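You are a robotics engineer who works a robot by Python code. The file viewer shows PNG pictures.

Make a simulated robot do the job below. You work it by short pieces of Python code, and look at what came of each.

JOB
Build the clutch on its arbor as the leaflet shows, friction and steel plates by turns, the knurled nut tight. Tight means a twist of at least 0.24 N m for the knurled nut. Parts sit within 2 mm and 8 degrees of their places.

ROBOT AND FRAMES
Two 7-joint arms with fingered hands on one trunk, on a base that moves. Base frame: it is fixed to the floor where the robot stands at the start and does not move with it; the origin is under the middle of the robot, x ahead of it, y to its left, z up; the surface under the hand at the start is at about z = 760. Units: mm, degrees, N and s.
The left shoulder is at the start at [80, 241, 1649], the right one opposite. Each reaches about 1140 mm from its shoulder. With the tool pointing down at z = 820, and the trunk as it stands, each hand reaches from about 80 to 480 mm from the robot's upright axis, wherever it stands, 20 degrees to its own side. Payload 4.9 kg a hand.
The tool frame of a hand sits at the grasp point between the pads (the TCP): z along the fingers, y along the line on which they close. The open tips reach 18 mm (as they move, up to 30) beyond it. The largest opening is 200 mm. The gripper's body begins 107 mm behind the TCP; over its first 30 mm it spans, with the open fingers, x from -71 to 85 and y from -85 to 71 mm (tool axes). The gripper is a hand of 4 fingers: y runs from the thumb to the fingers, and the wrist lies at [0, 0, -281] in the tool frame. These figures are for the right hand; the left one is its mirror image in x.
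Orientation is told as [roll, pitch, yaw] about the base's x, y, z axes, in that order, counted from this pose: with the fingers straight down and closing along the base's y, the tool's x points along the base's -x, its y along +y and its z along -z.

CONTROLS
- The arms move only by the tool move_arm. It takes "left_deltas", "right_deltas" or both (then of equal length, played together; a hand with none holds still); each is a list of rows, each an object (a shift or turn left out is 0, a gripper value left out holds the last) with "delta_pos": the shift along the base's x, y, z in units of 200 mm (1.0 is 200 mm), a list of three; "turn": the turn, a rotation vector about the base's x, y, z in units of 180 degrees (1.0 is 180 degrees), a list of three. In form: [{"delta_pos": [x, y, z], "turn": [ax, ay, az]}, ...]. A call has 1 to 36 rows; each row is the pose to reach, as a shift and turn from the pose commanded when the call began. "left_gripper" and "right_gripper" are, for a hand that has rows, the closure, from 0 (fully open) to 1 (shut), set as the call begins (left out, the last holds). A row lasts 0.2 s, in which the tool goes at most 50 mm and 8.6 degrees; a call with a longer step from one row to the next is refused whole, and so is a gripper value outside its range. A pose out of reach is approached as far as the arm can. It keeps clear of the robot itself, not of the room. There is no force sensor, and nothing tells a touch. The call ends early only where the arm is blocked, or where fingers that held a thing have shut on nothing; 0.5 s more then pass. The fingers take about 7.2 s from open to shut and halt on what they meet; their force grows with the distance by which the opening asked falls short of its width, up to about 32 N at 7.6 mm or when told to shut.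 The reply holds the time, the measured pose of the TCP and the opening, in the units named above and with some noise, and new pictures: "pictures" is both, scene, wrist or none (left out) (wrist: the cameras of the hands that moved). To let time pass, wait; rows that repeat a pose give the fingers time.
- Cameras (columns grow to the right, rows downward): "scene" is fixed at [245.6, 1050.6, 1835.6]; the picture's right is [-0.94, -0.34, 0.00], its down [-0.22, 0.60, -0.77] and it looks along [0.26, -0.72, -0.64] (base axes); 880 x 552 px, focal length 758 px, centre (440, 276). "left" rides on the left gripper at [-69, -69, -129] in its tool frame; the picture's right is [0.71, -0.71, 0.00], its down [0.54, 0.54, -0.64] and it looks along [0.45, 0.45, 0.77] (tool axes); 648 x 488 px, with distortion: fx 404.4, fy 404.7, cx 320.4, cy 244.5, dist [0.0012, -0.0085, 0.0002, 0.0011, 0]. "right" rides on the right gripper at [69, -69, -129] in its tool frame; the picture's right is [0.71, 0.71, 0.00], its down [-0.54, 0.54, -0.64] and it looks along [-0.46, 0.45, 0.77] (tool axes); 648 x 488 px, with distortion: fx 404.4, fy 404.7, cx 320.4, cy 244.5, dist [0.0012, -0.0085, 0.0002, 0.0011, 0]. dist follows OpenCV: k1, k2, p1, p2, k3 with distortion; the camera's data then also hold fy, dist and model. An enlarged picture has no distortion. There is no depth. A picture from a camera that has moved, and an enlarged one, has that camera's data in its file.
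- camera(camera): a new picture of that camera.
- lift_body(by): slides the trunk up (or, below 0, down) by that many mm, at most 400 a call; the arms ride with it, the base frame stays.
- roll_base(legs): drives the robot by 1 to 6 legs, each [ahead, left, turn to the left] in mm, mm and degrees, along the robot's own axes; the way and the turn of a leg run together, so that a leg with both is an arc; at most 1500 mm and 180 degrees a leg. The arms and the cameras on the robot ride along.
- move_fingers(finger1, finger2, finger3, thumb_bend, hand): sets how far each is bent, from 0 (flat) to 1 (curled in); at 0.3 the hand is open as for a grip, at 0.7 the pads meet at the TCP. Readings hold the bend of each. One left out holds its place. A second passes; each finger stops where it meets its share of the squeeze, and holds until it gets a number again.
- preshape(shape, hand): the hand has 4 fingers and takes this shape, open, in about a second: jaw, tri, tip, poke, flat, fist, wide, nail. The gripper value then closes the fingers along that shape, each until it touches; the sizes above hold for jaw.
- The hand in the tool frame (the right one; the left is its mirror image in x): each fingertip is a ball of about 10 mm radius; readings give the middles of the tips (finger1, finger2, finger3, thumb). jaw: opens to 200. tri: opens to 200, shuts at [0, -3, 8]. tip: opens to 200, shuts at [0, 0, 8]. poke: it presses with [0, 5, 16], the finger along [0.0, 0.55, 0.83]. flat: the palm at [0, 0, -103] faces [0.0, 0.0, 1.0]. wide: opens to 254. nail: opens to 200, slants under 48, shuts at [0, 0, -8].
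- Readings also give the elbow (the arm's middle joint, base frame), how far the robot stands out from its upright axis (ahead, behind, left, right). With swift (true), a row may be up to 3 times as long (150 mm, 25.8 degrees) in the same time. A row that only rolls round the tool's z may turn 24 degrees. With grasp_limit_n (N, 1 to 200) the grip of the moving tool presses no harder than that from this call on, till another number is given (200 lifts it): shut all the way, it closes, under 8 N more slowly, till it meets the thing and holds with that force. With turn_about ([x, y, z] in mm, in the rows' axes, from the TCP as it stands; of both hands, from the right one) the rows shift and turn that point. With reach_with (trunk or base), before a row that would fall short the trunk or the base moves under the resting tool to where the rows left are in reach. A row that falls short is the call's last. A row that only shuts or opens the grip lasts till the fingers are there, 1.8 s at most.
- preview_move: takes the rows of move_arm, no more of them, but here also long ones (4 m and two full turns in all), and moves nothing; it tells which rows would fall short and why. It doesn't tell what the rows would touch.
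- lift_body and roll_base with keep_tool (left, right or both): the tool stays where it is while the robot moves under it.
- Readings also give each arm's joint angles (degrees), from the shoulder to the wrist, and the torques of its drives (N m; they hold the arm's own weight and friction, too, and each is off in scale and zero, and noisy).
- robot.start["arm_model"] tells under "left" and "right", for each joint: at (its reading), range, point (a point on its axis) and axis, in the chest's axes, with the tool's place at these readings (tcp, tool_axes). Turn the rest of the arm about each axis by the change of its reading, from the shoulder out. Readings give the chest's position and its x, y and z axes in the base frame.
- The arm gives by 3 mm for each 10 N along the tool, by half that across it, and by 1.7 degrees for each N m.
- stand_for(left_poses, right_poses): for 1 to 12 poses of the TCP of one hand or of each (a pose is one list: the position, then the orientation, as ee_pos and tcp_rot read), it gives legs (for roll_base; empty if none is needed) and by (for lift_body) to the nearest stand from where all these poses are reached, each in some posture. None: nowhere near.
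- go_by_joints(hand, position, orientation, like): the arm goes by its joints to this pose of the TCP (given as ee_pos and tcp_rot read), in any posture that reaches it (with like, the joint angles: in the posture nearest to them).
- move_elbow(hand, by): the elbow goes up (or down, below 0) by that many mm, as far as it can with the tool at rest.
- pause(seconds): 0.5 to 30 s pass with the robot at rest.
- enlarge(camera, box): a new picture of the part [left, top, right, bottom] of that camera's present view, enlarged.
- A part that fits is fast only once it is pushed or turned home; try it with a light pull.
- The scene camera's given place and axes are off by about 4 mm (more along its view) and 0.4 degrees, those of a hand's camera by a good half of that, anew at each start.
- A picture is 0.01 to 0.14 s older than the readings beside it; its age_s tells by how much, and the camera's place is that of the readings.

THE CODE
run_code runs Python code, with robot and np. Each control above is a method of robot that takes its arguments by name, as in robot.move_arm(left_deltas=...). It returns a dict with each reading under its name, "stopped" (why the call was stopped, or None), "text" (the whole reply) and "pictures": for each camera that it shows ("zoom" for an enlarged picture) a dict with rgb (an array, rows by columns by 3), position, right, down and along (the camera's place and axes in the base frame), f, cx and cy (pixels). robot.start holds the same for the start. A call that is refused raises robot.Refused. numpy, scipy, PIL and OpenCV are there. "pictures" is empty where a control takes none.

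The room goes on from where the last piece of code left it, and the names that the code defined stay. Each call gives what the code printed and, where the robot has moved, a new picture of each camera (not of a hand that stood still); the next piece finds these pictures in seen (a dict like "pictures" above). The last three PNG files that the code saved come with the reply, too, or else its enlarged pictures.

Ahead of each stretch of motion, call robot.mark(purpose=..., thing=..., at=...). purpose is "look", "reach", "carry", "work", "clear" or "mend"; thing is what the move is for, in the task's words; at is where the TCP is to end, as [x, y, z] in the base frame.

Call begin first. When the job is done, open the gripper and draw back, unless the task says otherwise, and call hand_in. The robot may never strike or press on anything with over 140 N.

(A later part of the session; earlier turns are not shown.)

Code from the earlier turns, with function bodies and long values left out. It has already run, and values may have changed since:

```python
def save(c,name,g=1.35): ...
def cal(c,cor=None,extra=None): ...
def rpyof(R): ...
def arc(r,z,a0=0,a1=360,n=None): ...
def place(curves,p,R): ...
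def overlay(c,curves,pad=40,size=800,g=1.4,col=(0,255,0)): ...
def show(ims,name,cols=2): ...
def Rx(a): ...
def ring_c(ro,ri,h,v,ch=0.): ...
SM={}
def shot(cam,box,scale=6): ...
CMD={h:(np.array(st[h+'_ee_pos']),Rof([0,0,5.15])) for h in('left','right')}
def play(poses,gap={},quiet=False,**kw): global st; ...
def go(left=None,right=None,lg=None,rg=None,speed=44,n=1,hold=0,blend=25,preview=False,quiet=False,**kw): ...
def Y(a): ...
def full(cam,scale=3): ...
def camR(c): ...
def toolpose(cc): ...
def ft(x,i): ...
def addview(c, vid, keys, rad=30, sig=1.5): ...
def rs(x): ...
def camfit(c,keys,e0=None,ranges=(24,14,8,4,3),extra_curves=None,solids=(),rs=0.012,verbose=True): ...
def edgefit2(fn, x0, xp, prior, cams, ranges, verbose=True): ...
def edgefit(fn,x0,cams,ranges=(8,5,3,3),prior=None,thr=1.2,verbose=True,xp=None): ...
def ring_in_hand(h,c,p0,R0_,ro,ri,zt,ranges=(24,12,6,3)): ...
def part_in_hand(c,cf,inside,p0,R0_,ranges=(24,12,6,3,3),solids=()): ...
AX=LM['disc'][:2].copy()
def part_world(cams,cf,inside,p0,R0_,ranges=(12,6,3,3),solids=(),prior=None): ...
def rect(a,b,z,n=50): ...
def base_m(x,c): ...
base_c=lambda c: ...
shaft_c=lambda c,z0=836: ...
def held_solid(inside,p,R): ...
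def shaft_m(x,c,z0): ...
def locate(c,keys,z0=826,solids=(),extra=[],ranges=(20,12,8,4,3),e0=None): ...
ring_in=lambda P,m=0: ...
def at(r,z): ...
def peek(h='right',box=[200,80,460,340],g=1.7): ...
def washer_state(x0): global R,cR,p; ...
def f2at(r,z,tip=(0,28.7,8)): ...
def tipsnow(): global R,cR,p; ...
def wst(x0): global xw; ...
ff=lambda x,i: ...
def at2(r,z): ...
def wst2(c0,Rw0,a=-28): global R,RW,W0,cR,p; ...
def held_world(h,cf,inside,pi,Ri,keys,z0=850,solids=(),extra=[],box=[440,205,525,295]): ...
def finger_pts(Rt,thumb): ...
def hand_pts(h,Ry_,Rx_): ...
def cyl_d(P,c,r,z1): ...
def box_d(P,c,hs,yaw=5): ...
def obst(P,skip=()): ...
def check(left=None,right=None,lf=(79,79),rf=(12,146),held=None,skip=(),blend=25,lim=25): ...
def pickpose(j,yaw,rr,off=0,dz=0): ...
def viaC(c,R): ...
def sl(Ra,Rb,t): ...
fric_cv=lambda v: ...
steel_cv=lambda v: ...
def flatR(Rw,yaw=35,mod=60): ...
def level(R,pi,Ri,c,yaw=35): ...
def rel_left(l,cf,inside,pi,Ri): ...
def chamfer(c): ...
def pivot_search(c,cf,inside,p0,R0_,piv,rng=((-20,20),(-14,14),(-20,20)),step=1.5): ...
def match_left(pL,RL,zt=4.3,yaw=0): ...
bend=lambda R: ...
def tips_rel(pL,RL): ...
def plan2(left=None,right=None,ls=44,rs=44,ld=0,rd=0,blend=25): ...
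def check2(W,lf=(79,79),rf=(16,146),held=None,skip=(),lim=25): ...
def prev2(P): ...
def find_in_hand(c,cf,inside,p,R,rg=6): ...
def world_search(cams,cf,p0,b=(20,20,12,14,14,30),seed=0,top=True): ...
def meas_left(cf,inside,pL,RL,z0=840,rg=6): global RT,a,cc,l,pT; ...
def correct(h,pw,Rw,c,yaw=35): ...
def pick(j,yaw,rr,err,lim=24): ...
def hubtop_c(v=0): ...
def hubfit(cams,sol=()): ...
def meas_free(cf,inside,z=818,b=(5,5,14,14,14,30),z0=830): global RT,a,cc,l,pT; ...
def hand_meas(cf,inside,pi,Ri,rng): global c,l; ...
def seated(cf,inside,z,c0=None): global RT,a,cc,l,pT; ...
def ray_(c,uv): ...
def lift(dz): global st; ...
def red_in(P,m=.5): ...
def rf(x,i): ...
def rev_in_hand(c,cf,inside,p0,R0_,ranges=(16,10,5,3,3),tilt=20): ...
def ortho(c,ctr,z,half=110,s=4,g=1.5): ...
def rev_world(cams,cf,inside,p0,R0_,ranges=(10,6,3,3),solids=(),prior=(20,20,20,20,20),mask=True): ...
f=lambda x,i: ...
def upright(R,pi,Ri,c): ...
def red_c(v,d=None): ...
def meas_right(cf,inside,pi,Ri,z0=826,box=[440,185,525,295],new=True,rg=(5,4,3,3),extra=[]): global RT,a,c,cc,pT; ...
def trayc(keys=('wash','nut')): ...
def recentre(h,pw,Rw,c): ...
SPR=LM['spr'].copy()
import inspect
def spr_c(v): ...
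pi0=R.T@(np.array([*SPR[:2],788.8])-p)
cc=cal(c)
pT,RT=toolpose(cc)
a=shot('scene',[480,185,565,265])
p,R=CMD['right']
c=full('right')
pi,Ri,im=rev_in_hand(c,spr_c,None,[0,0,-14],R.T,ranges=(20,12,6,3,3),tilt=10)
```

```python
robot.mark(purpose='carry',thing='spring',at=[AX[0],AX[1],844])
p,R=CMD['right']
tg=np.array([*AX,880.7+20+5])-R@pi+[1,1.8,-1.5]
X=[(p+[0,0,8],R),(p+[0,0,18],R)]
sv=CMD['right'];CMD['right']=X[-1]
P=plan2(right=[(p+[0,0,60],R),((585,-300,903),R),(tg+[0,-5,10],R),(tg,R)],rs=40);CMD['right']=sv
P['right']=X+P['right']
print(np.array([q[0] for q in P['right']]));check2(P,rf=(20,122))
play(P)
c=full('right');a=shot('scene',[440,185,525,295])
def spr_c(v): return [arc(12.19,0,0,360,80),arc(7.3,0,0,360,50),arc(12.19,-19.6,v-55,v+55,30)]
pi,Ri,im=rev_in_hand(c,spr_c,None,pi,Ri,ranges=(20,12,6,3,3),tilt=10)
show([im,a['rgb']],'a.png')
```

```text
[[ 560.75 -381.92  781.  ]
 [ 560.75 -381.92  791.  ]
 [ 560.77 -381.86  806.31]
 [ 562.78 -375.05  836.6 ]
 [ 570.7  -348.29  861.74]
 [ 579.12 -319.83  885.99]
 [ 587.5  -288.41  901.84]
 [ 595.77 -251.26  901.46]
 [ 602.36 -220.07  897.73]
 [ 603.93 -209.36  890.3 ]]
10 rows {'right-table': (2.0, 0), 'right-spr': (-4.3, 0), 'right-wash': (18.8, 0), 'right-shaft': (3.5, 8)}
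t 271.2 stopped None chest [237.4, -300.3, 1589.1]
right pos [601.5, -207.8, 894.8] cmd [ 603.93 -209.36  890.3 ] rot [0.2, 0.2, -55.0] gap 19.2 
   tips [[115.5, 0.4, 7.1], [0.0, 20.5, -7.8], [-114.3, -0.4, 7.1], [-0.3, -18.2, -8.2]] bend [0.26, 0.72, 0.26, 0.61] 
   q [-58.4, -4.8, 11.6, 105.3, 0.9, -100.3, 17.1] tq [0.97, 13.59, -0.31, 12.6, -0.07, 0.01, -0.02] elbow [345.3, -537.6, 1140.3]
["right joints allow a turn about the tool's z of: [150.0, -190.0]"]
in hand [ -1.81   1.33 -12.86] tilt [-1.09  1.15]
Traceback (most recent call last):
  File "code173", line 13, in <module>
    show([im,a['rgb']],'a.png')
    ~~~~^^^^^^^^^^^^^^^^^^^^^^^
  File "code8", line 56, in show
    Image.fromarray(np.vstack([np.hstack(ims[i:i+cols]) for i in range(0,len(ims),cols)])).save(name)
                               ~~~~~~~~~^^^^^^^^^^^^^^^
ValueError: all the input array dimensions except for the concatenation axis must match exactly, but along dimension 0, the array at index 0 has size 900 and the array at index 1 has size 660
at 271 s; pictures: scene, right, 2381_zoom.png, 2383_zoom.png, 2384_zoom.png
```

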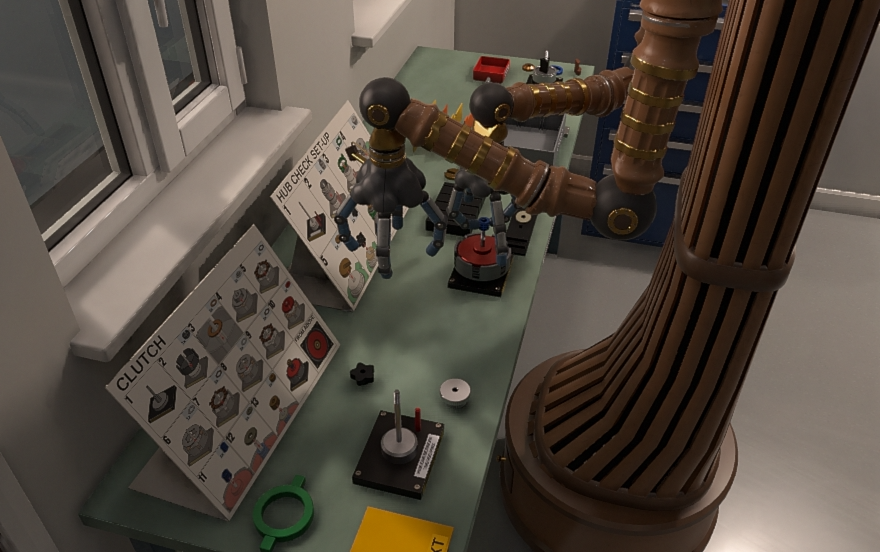

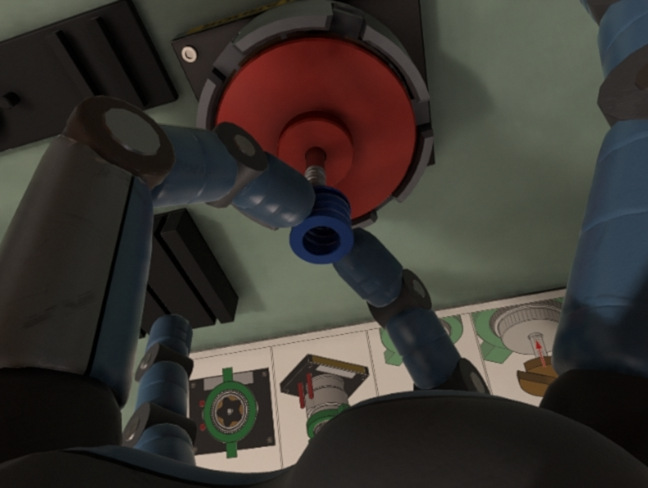

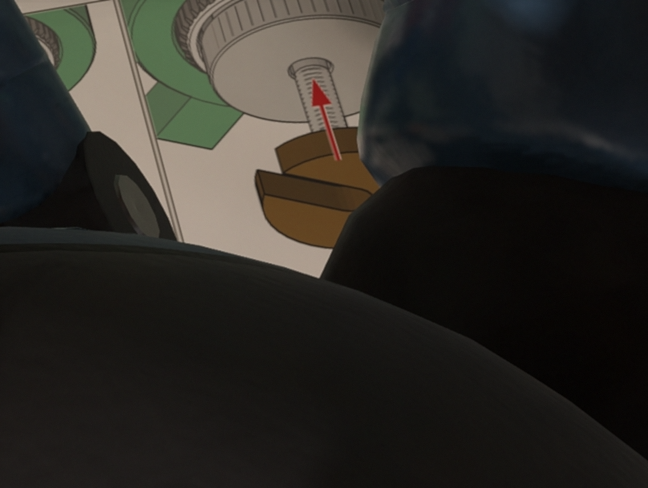

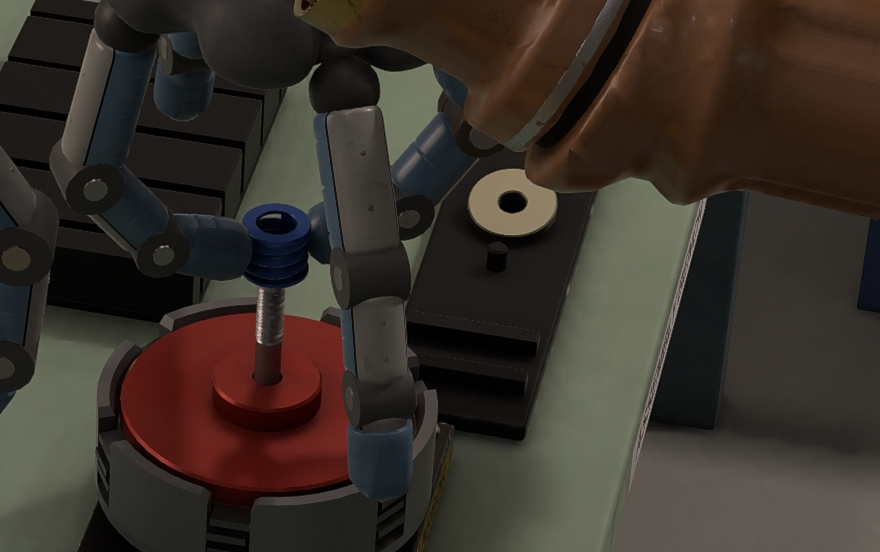

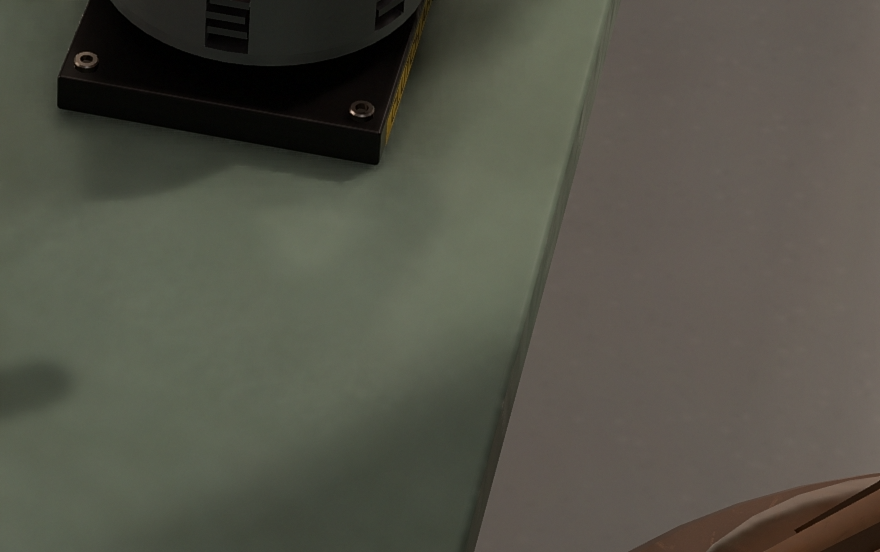

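```python
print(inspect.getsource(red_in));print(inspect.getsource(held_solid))
def ring_in(ro,ri,h):
    def f(Q):
        r=np.hypot(Q[...,0],Q[...,1]);return (r<ro-.3)&(r>ri+.3)&(Q[...,2]<-.3)&(Q[...,2]>-h+.3)
    return f
spr_in=ring_in(12.19,7.3,19.6)
def meas2(cf,inside,pi,Ri,h,z0=840,new=True,rg=(6,4,3,3),mask=True,red=True):
    global c,a,cc,pT,RT
    if new: c=full('right');a=shot('scene',[440,185,525,275])
    pi,Ri,im=rev_in_hand(c,cf,inside,pi,Ri,ranges=rg)
    ex=[q+[*AX,0] for q in (arc(19.6,838,0,360,60),)] if red else []
    p,R=toolpose(cal(c));cc,pT,RT=locate(c,['bask'],z0=z0,solids=[held_solid(inside,p+R@pi,R@Ri)],extra=ex);print('by hand cam top',pT+RT@pi-[*AX,0],'bottom',pT+RT@(pi-h*Ri[:,2])-[*AX,0])
    pw,Rw,ims=rev_world([cc,cal(a)],cf,inside,pT+RT@pi,RT@Ri,ranges=rg,mask=mask);print('bottom',pw-h*Rw[:,2]-[*AX,0])
    rev_world([cal(a)],cf,inside,pw,RT@Ri,prior=(5,5,.02,.02,.02),ranges=rg,mask=mask);show(ims,'a.png');return pi,Ri,pw,Rw
pi,Ri,pw,Rw=meas2(spr_c,spr_in,pi,Ri,19.6,mask=False,new=False,red=False)
```

```text
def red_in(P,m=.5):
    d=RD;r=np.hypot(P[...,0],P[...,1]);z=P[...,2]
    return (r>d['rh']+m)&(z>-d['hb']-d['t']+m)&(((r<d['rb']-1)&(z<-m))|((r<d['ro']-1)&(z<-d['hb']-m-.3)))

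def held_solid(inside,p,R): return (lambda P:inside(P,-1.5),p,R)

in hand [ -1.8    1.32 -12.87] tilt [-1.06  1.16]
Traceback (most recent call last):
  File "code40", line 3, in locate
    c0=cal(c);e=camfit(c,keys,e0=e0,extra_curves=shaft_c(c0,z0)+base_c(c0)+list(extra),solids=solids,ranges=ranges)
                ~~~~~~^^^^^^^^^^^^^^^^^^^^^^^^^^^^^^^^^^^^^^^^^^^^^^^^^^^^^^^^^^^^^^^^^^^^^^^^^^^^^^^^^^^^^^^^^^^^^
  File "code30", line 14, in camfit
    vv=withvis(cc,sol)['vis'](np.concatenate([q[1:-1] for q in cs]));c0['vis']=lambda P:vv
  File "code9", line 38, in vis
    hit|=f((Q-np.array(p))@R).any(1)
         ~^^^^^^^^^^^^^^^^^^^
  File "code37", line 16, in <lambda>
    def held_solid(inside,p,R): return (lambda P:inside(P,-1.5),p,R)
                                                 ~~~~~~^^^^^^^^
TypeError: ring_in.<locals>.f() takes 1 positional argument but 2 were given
at 271 s; pictures: none, as the robot has not moved
```

```python
def ring_in(ro,ri,h):
    def f(Q,m=.4):
        r=np.hypot(Q[...,0],Q[...,1]);return (r<ro-m)&(r>ri+m)&(Q[...,2]<-m)&(Q[...,2]>-h+m)
    return f
spr_in=ring_in(12.19,7.3,19.6)
pi,Ri,pw,Rw=meas2(spr_c,spr_in,pi,Ri,19.6,mask=False,new=False,red=False)
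```

```text
in hand [ -1.8    1.32 -12.87] tilt [-1.06  1.16]
fit [-0.   -0.    0.    0.    0.26 -0.27] n [523] med 0.64
right at [ 601.17 -208.84  894.97] [  0.22   0.18 -55.06] err [-2.76  0.52  4.67]
by hand cam top [ -0.62   2.44 907.85] bottom [ -1.13   2.6  888.25]
world [ 602.75 -209.61  908.54] off axis [-1.13  2.44] tilt [ 1.31 -0.81]
bottom [ -1.58   2.72 888.95]
world [ 602.65 -209.71  908.54] off axis [-1.23  2.34] tilt [ 1.48 -0.48]
at 271 s; pictures: a.png
```

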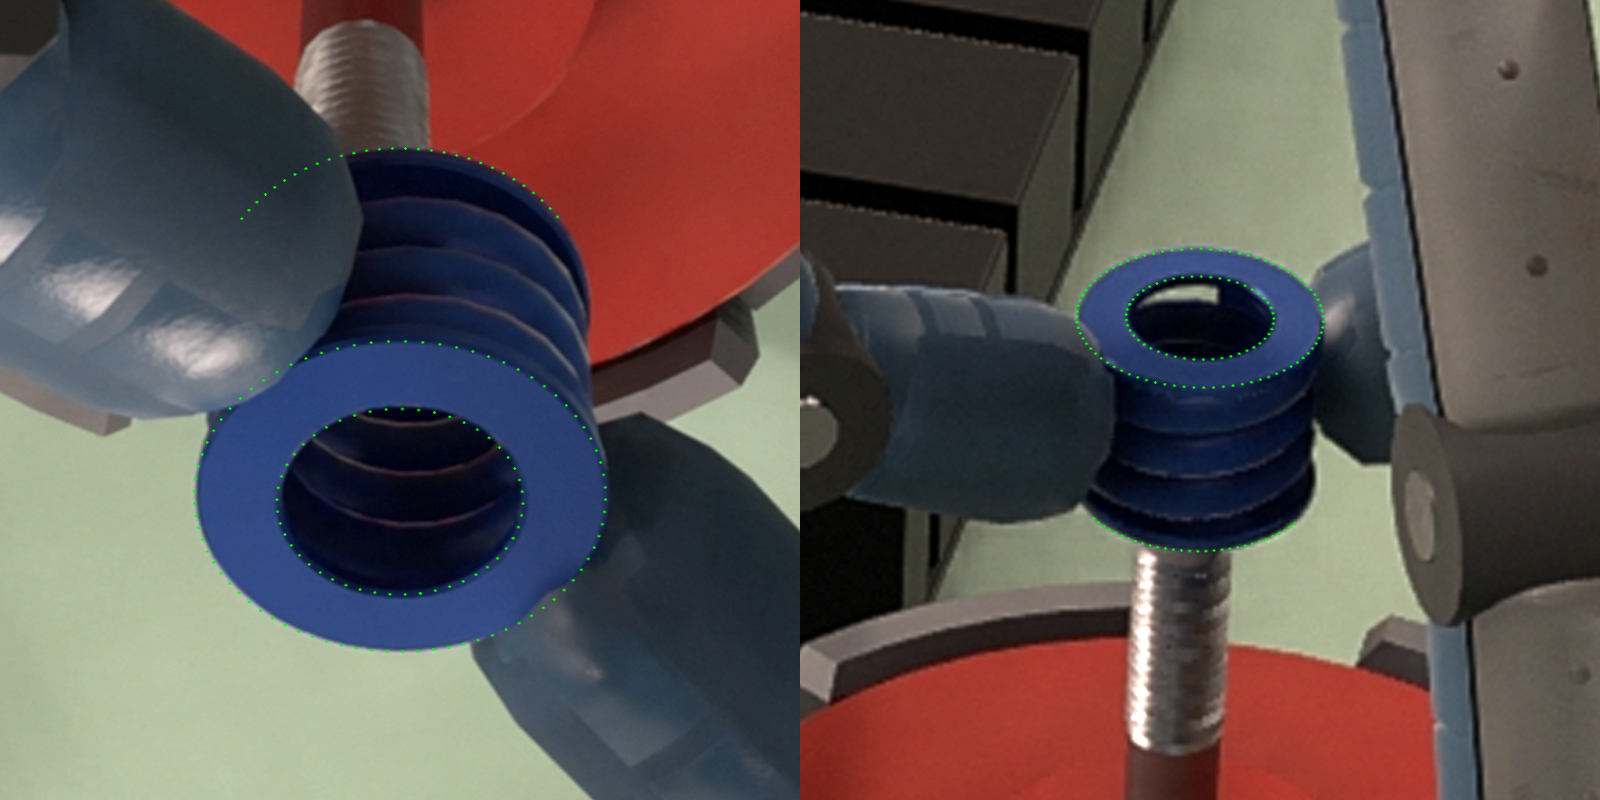

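```python
p1,R1=recentre('right',pw,Rw,[*AX,883.5+19.6])
play({'right':[(p1,R1),(p1-[0,0,3],R1),(p1-[0,0,6],R1)]})
pi,Ri,pw,Rw=meas2(spr_c,spr_in,pi,Ri,19.6,mask=False,red=False)
```

```text
t 272.1 stopped None chest [237.5, -300.2, 1589.1]
right pos [604.9, -212.9, 880.4] cmd [ 605.48 -212.06  878.89] rot [0.9, -1.2, -55.1] gap 19.2 
   tips [[115.5, 0.4, 7.1], [0.0, 20.5, -7.8], [-114.3, -0.4, 7.1], [-0.3, -18.2, -8.2]] bend [0.26, 0.72, 0.26, 0.61] 
   q [-58.4, -5.2, 11.3, 103.9, -0.4, -98.2, 17.2] tq [0.58, 13.66, -0.5, 12.6, -0.09, 0.12, 0.02] elbow [341.1, -537.2, 1141.5]
["right joints allow a turn about the tool's z of: [150.0, -190.0]"]
in hand [ -1.83   1.36 -12.81] tilt [-1.23  1.06]
fit [ 0.   -0.01 -0.   -0.93 -1.25  0.06] n [473] med 0.7
right at [ 604.43 -212.84  881.96] [  0.82  -1.14 -55.03] err [-1.05 -0.78  3.07]
by hand cam top [  2.41  -1.4  894.82] bottom [  2.33  -1.42 875.22]
world [ 605.69 -213.41  895.58] off axis [ 1.81 -1.35] tilt [ 0.08 -0.22]
bottom [  1.78  -1.28 875.98]
world [ 605.47 -213.54  895.58] off axis [ 1.59 -1.49] tilt [0.25 0.06]
at 272 s; pictures: scene, right, a.png
```

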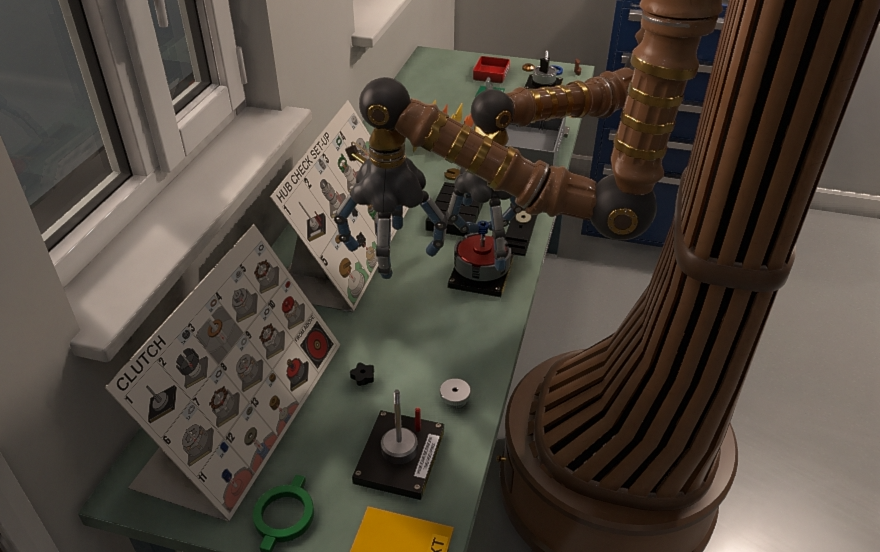

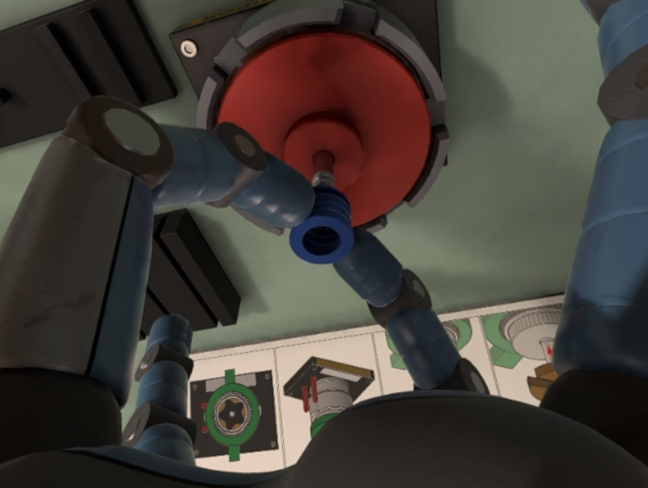

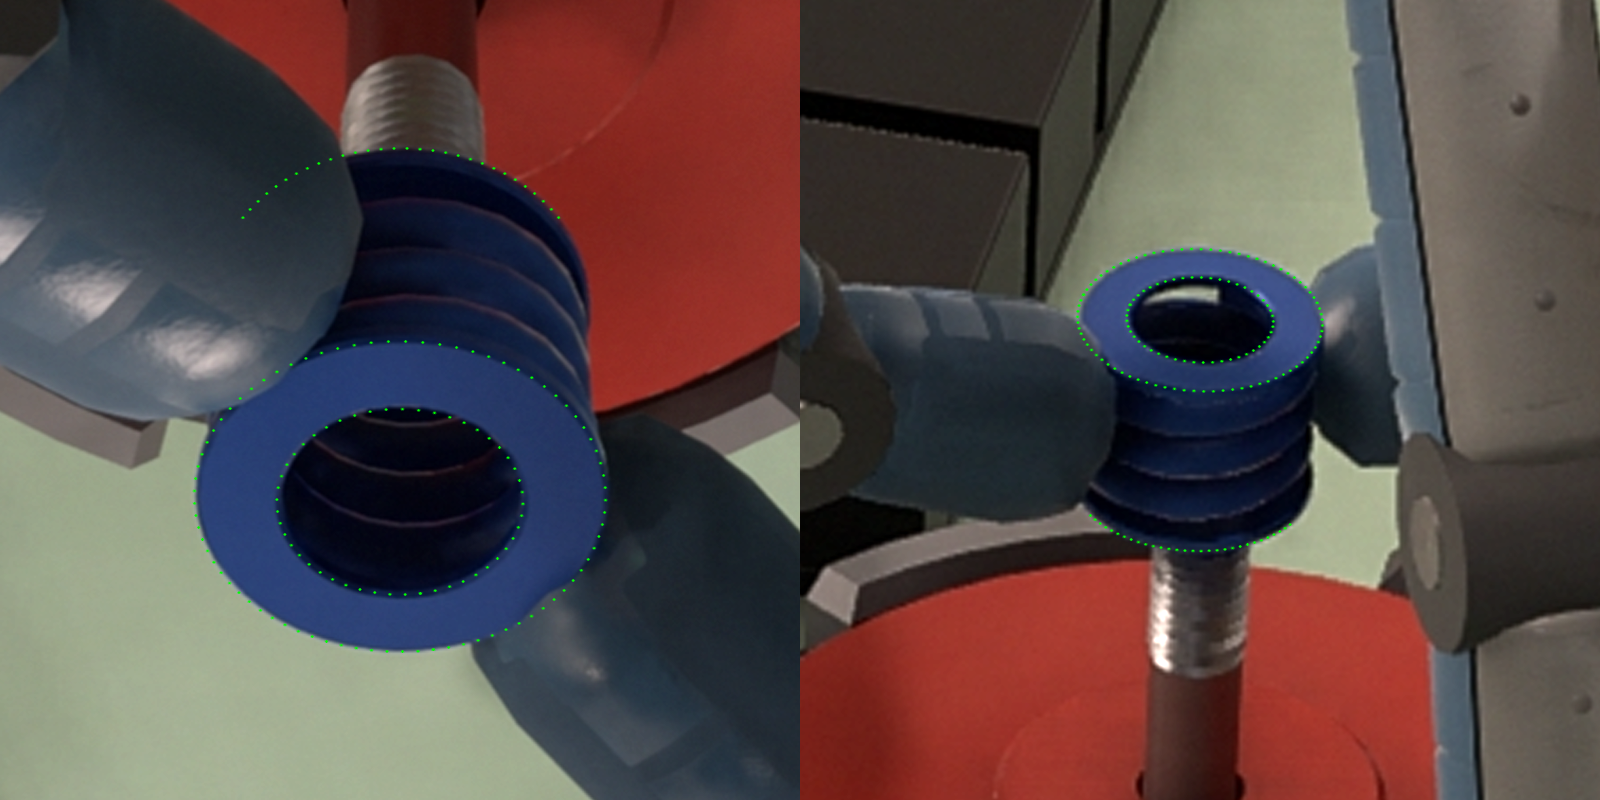

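```python
p,R=CMD['right']
go(right=[(p+[-1.6,1.2,-10],R),(p+[-1.6,1.2,-36.3],R)],speed=12,blend=5)
pi,Ri,pw,Rw=meas2(spr_c,spr_in,pi,Ri,19.6,z0=860,mask=False,red=False)
```

```text
t 273.2 stopped None chest [237.4, -300.3, 1589.1]
right pos [603.9, -212.2, 844.8] cmd [ 603.88 -210.86  842.59] rot [0.8, -1.2, -55.1] gap 19.2 
   tips [[115.5, 0.4, 7.1], [0.0, 20.5, -7.8], [-114.3, -0.4, 7.1], [-0.3, -18.2, -8.2]] bend [0.26, 0.72, 0.26, 0.61] 
   q [-58.1, -5.2, 10.8, 98.8, -0.5, -93.2, 17.5] tq [0.53, 13.58, -0.27, 13.02, -0.13, 0.07, 0.01] elbow [340.9, -538.3, 1141.5]
["right joints allow a turn about the tool's z of: [150.0, -190.0]"]
in hand [ -2.31   1.8  -12.17] tilt [-0.4   0.53]
fit [-0.02 -0.    0.   -1.55 -0.87  0.9 ] n [580] med 0.73
right at [ 603.68 -212.35  845.46] [  0.83  -1.17 -55.06] err [-0.2  -1.49  2.87]
by hand cam top [  2.3   -1.06 857.7 ] bottom [  2.53  -1.22 838.1 ]
world [ 604.89 -212.82  858.92] off axis [ 1.   -0.77] tilt [-1.11  0.98]
bottom [  1.38  -1.11 839.33]
world [ 604.84 -212.8   858.92] off axis [ 0.96 -0.74] tilt [-0.69  0.46]
at 273 s; pictures: scene, right, a.png
```

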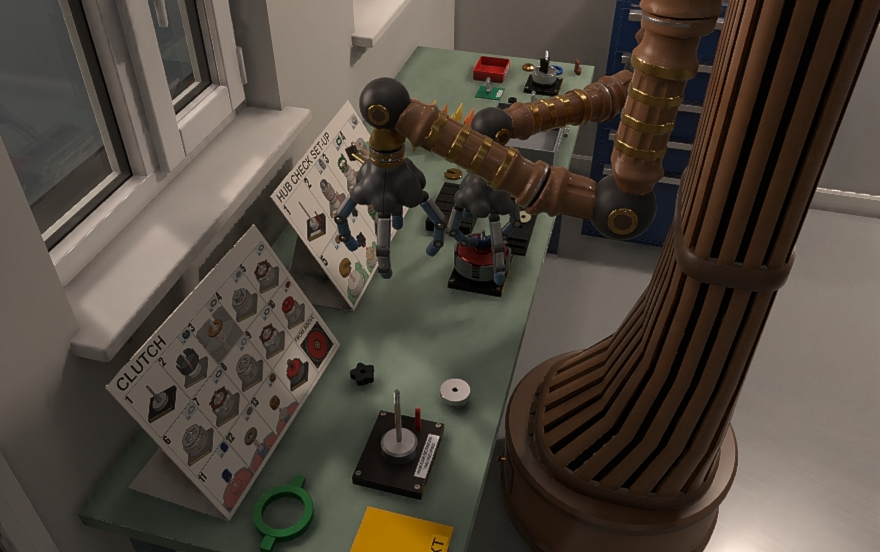

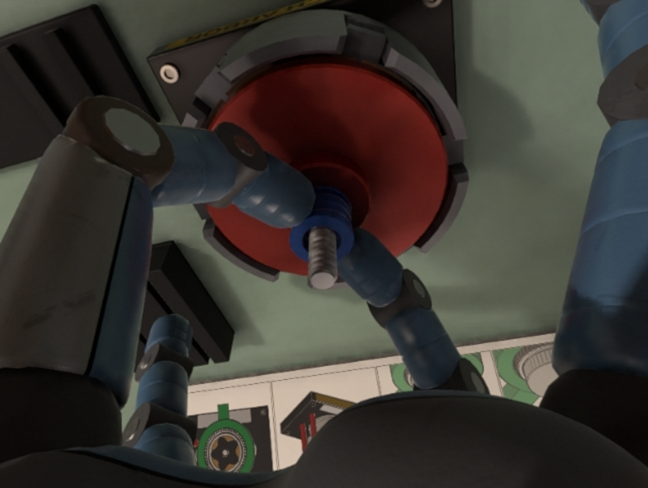

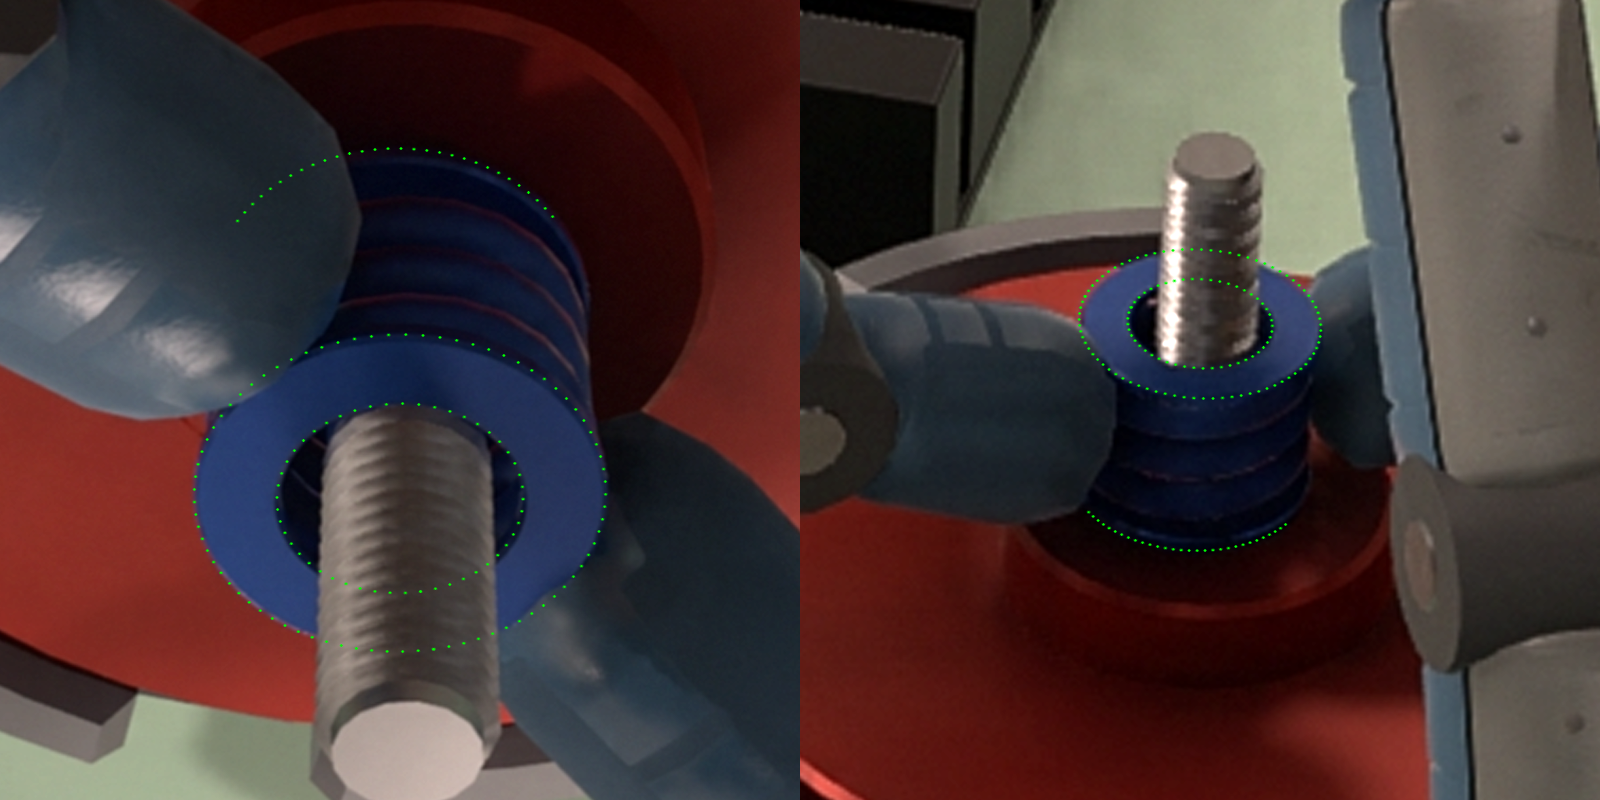

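```python
p,R=CMD['right']
play({'right':[(p+[-0.9,0.6,-1.3],R)]},quiet=True)
robot.mark(purpose='clear',thing='spring',at=[AX[0],AX[1],900])
p,R=CMD['right']
play({'right':[(p,R)]},{'right':46})
c=full('right');a=shot('scene',[440,185,525,275])
cc,pT,RT=locate(c,['bask'],z0=860)
pw,Rw,ims=rev_world([cc,cal(a)],spr_c,spr_in,[*AX,857.5],np.eye(3),ranges=(10,6,3,3),mask=False,solids=[(lambda Q:(np.hypot(Q[...,0],Q[...,1])<5.5)&(Q[...,2]<0),np.array([*AX,881]),np.eye(3))]);show(ims,'a.png')
```

```text
t 275.5 stopped None chest [237.4, -300.3, 1589.1]
right pos [602.1, -211.8, 844.6] cmd [ 602.98 -210.26  841.29] rot [0.9, -1.2, -55.1] gap 47.3 
   tips [[143.4, 0.1, -10.0], [0.0, 33.1, -8.0], [-144.6, 1.1, -12.3], [-0.2, -33.4, -7.9]] bend [0.0, 0.66, 0.0, 0.55] 
   q [-58.2, -5.2, 10.7, 98.7, -0.5, -93.0, 17.6] tq [0.68, 14.46, 0.21, 12.29, -0.15, 0.03, -0.05] elbow [341.4, -540.8, 1141.2]
["right joints allow a turn about the tool's z of: [150.0, -190.0]"]
fit [-0.02  0.    0.   -0.33  0.44 -0.06] n [576] med 0.67
right at [ 602.55 -211.62  843.94] [  0.85  -1.1  -55.02] err [-0.43 -1.36  2.65]
world [ 603.87 -212.21  858.45] off axis [-0.01 -0.15] tilt [-1.59 -0.23]
at 276 s; pictures: scene, right, a.png
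```

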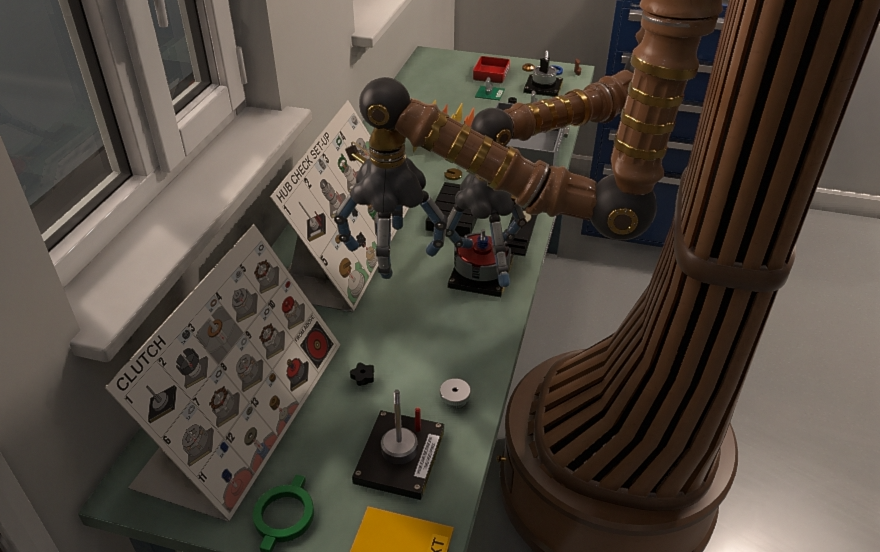

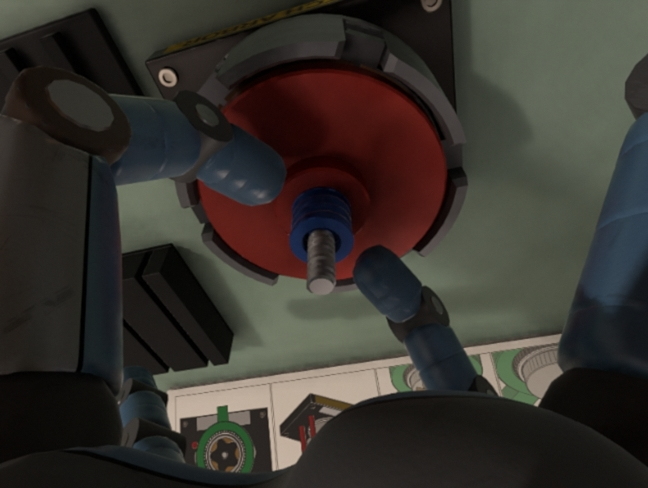

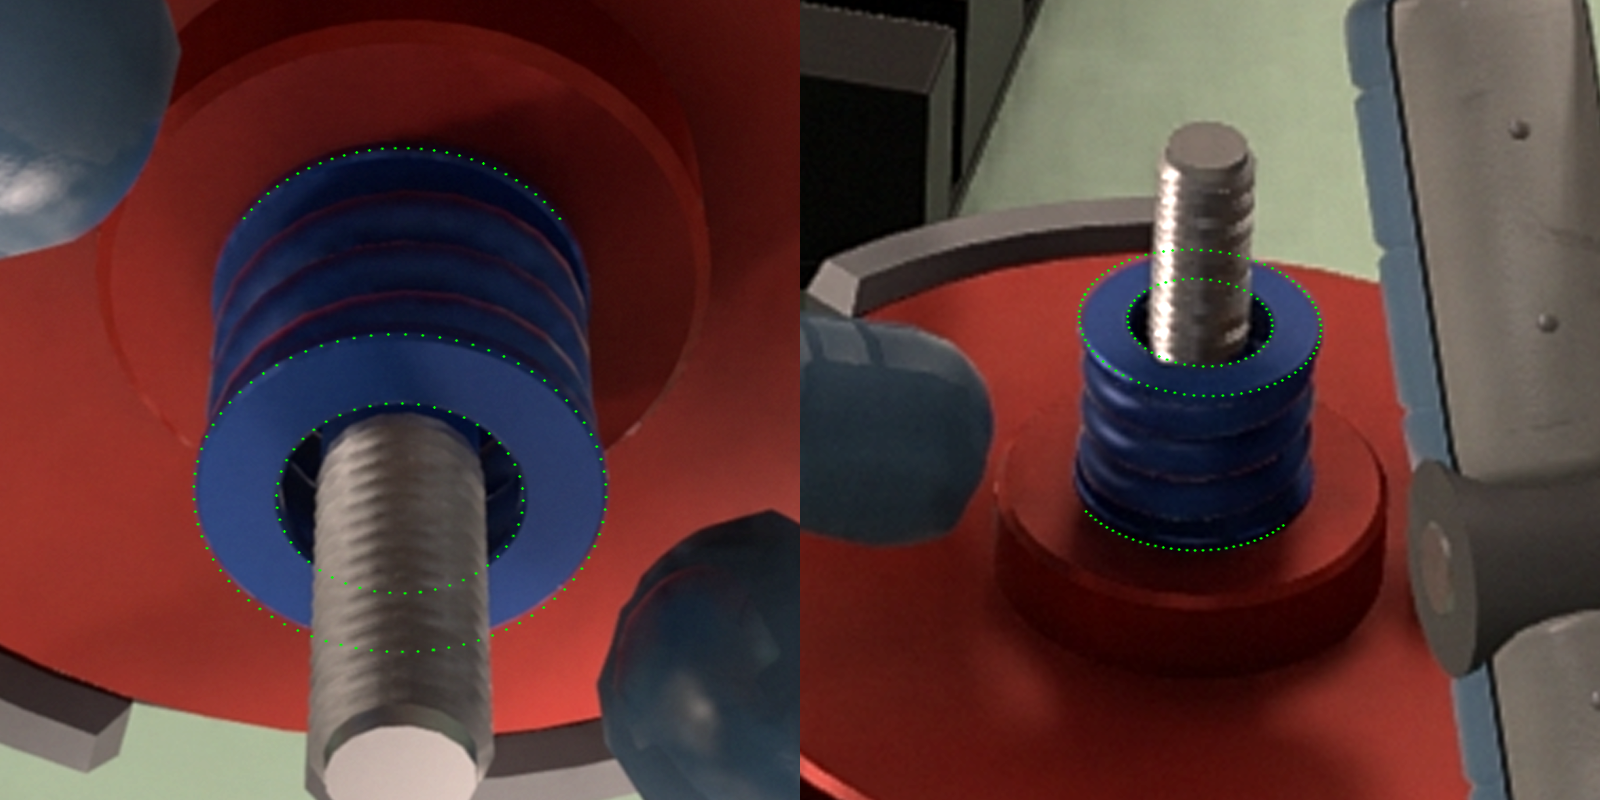

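```python
L=shot('scene',[150,310,350,520]);save(L,'l.png')
WSH=np.array([567.8,-435.3,778.4]);RW=Rx(-16);WM=WSH-1.95*RW[:,2]
p,R=CMD['right']
P=plan2(right=[((p[0],p[1],899),Y(-56)),((590,-290,905),Y(-62)),((WM[0]+.8,WM[1]+1.5,850),Y(-77)),((WM[0]+.8,WM[1]+1.5,790),Y(-77))],rs=44)
print(np.array([q[0] for q in P['right']])); check2(P,rf=(33,146),skip=('spr',))
```

```text
[[ 602.98 -210.26  856.44]
 [ 602.74 -211.73  887.52]
 [ 597.68 -242.81  901.43]
 [ 590.82 -285.22  903.37]
 [ 584.7  -325.73  891.38]
 [ 578.76 -365.8   876.12]
 [ 572.83 -405.84  860.83]
 [ 568.75 -433.35  836.92]
 [ 568.6  -434.34  805.15]
 [ 568.6  -434.34  790.  ]]
10 rows {'right-basket': (10.2, 0), 'right-shaft': (14.2, 2), 'right-wash': (4.3, 9), 'right-table': (11.0, 9)}
at 276 s; pictures: l.png
```

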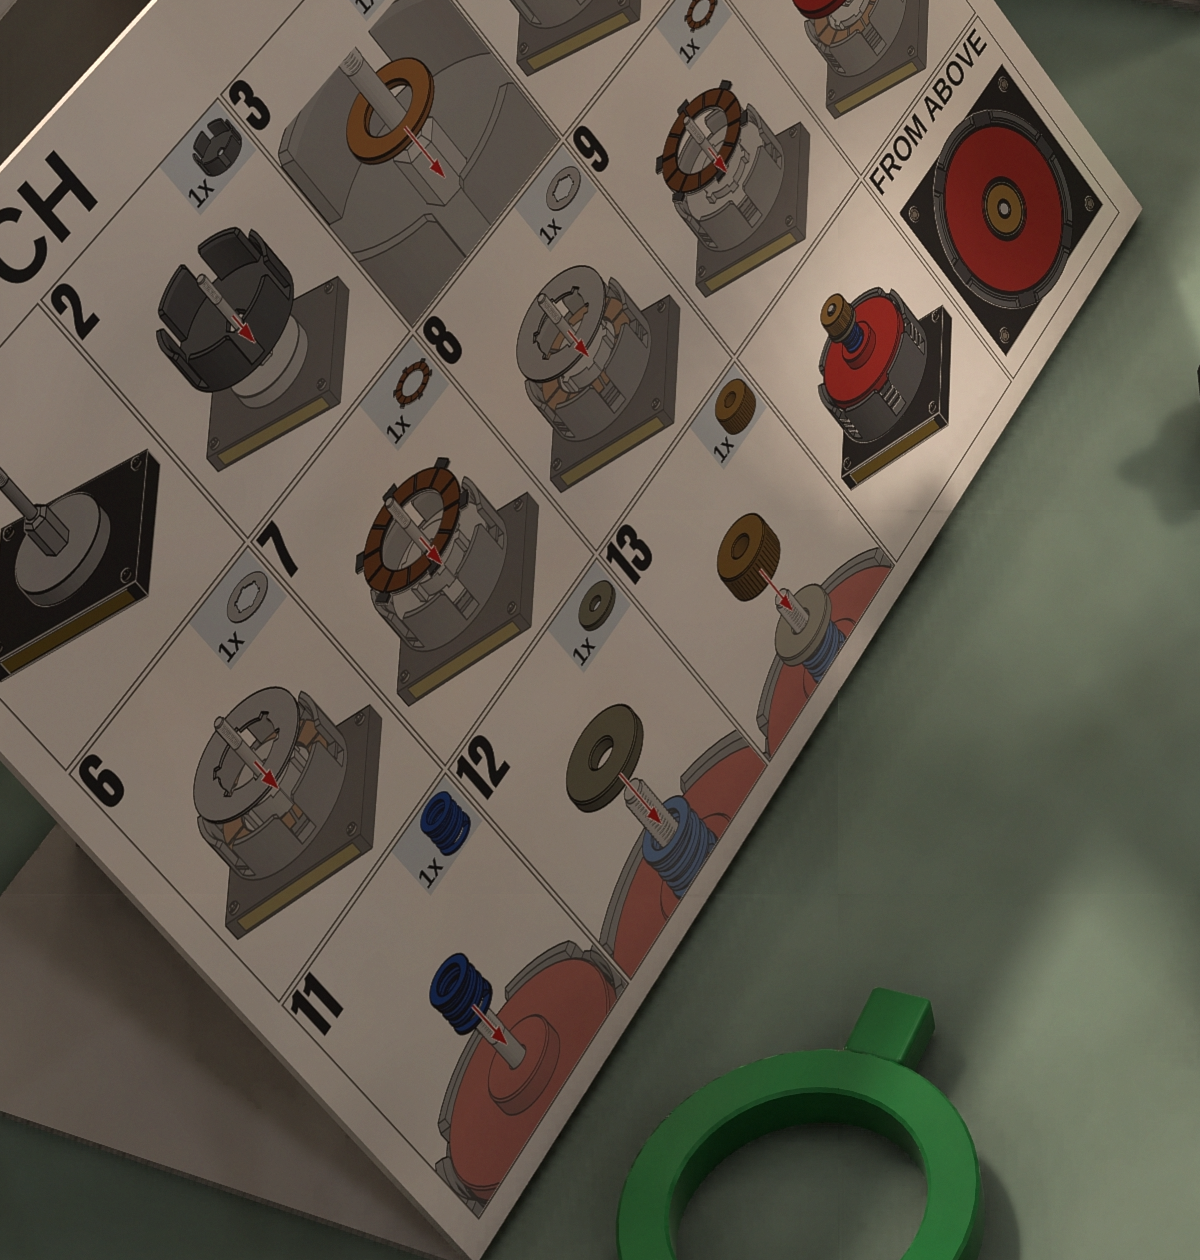

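```python
robot.mark(purpose='reach',thing='washer',at=[WM[0],WM[1],770])
play(P)
c=full('right');save(c,'c.png')
def wash_c(v): return ring_c(17.81,5.41,3.85,v)[:2]
wash_in=ring_in(17.81,5.41,3.85)
p,R=CMD['right']
pi,Ri,im=rev_in_hand(c,wash_c,wash_in,R.T@(WSH-p),R.T@RW,ranges=(25,14,6,3,3),tilt=2)
print('washer rel cmd',p+R@pi,'vs',WSH,'normal',(R@Ri)[:,2]);show([im],'a.png')
```

```text
t 278.6 stopped None chest [236.9, -303.9, 1589.3]
right pos [569.0, -436.9, 790.5] cmd [ 568.6  -434.34  790.  ] rot [0.0, 0.2, -76.8] gap 47.4 
   tips [[145.8, -0.3, -14.0], [0.0, 33.1, -8.0], [-143.5, -0.2, -10.6], [-0.2, -33.4, -7.9]] bend [0.0, 0.66, 0.0, 0.55] 
   q [-49.9, -27.3, 17.4, 107.5, 8.1, -81.2, 25.1] tq [0.73, -0.25, 1.18, 12.07, -0.21, 0.02, -0.05] elbow [244.2, -684.2, 1175.4]
["right joints allow a turn about the tool's z of: [170.0, -230.0]"]
in hand [ 3.73 -0.63 11.21] tilt [15.38  3.62]
washer rel cmd [ 567.15 -430.84  778.79] vs [ 567.8 -435.3  778.4] normal [0.   0.28 0.96]
at 279 s; pictures: scene, right, c.png, a.png
```

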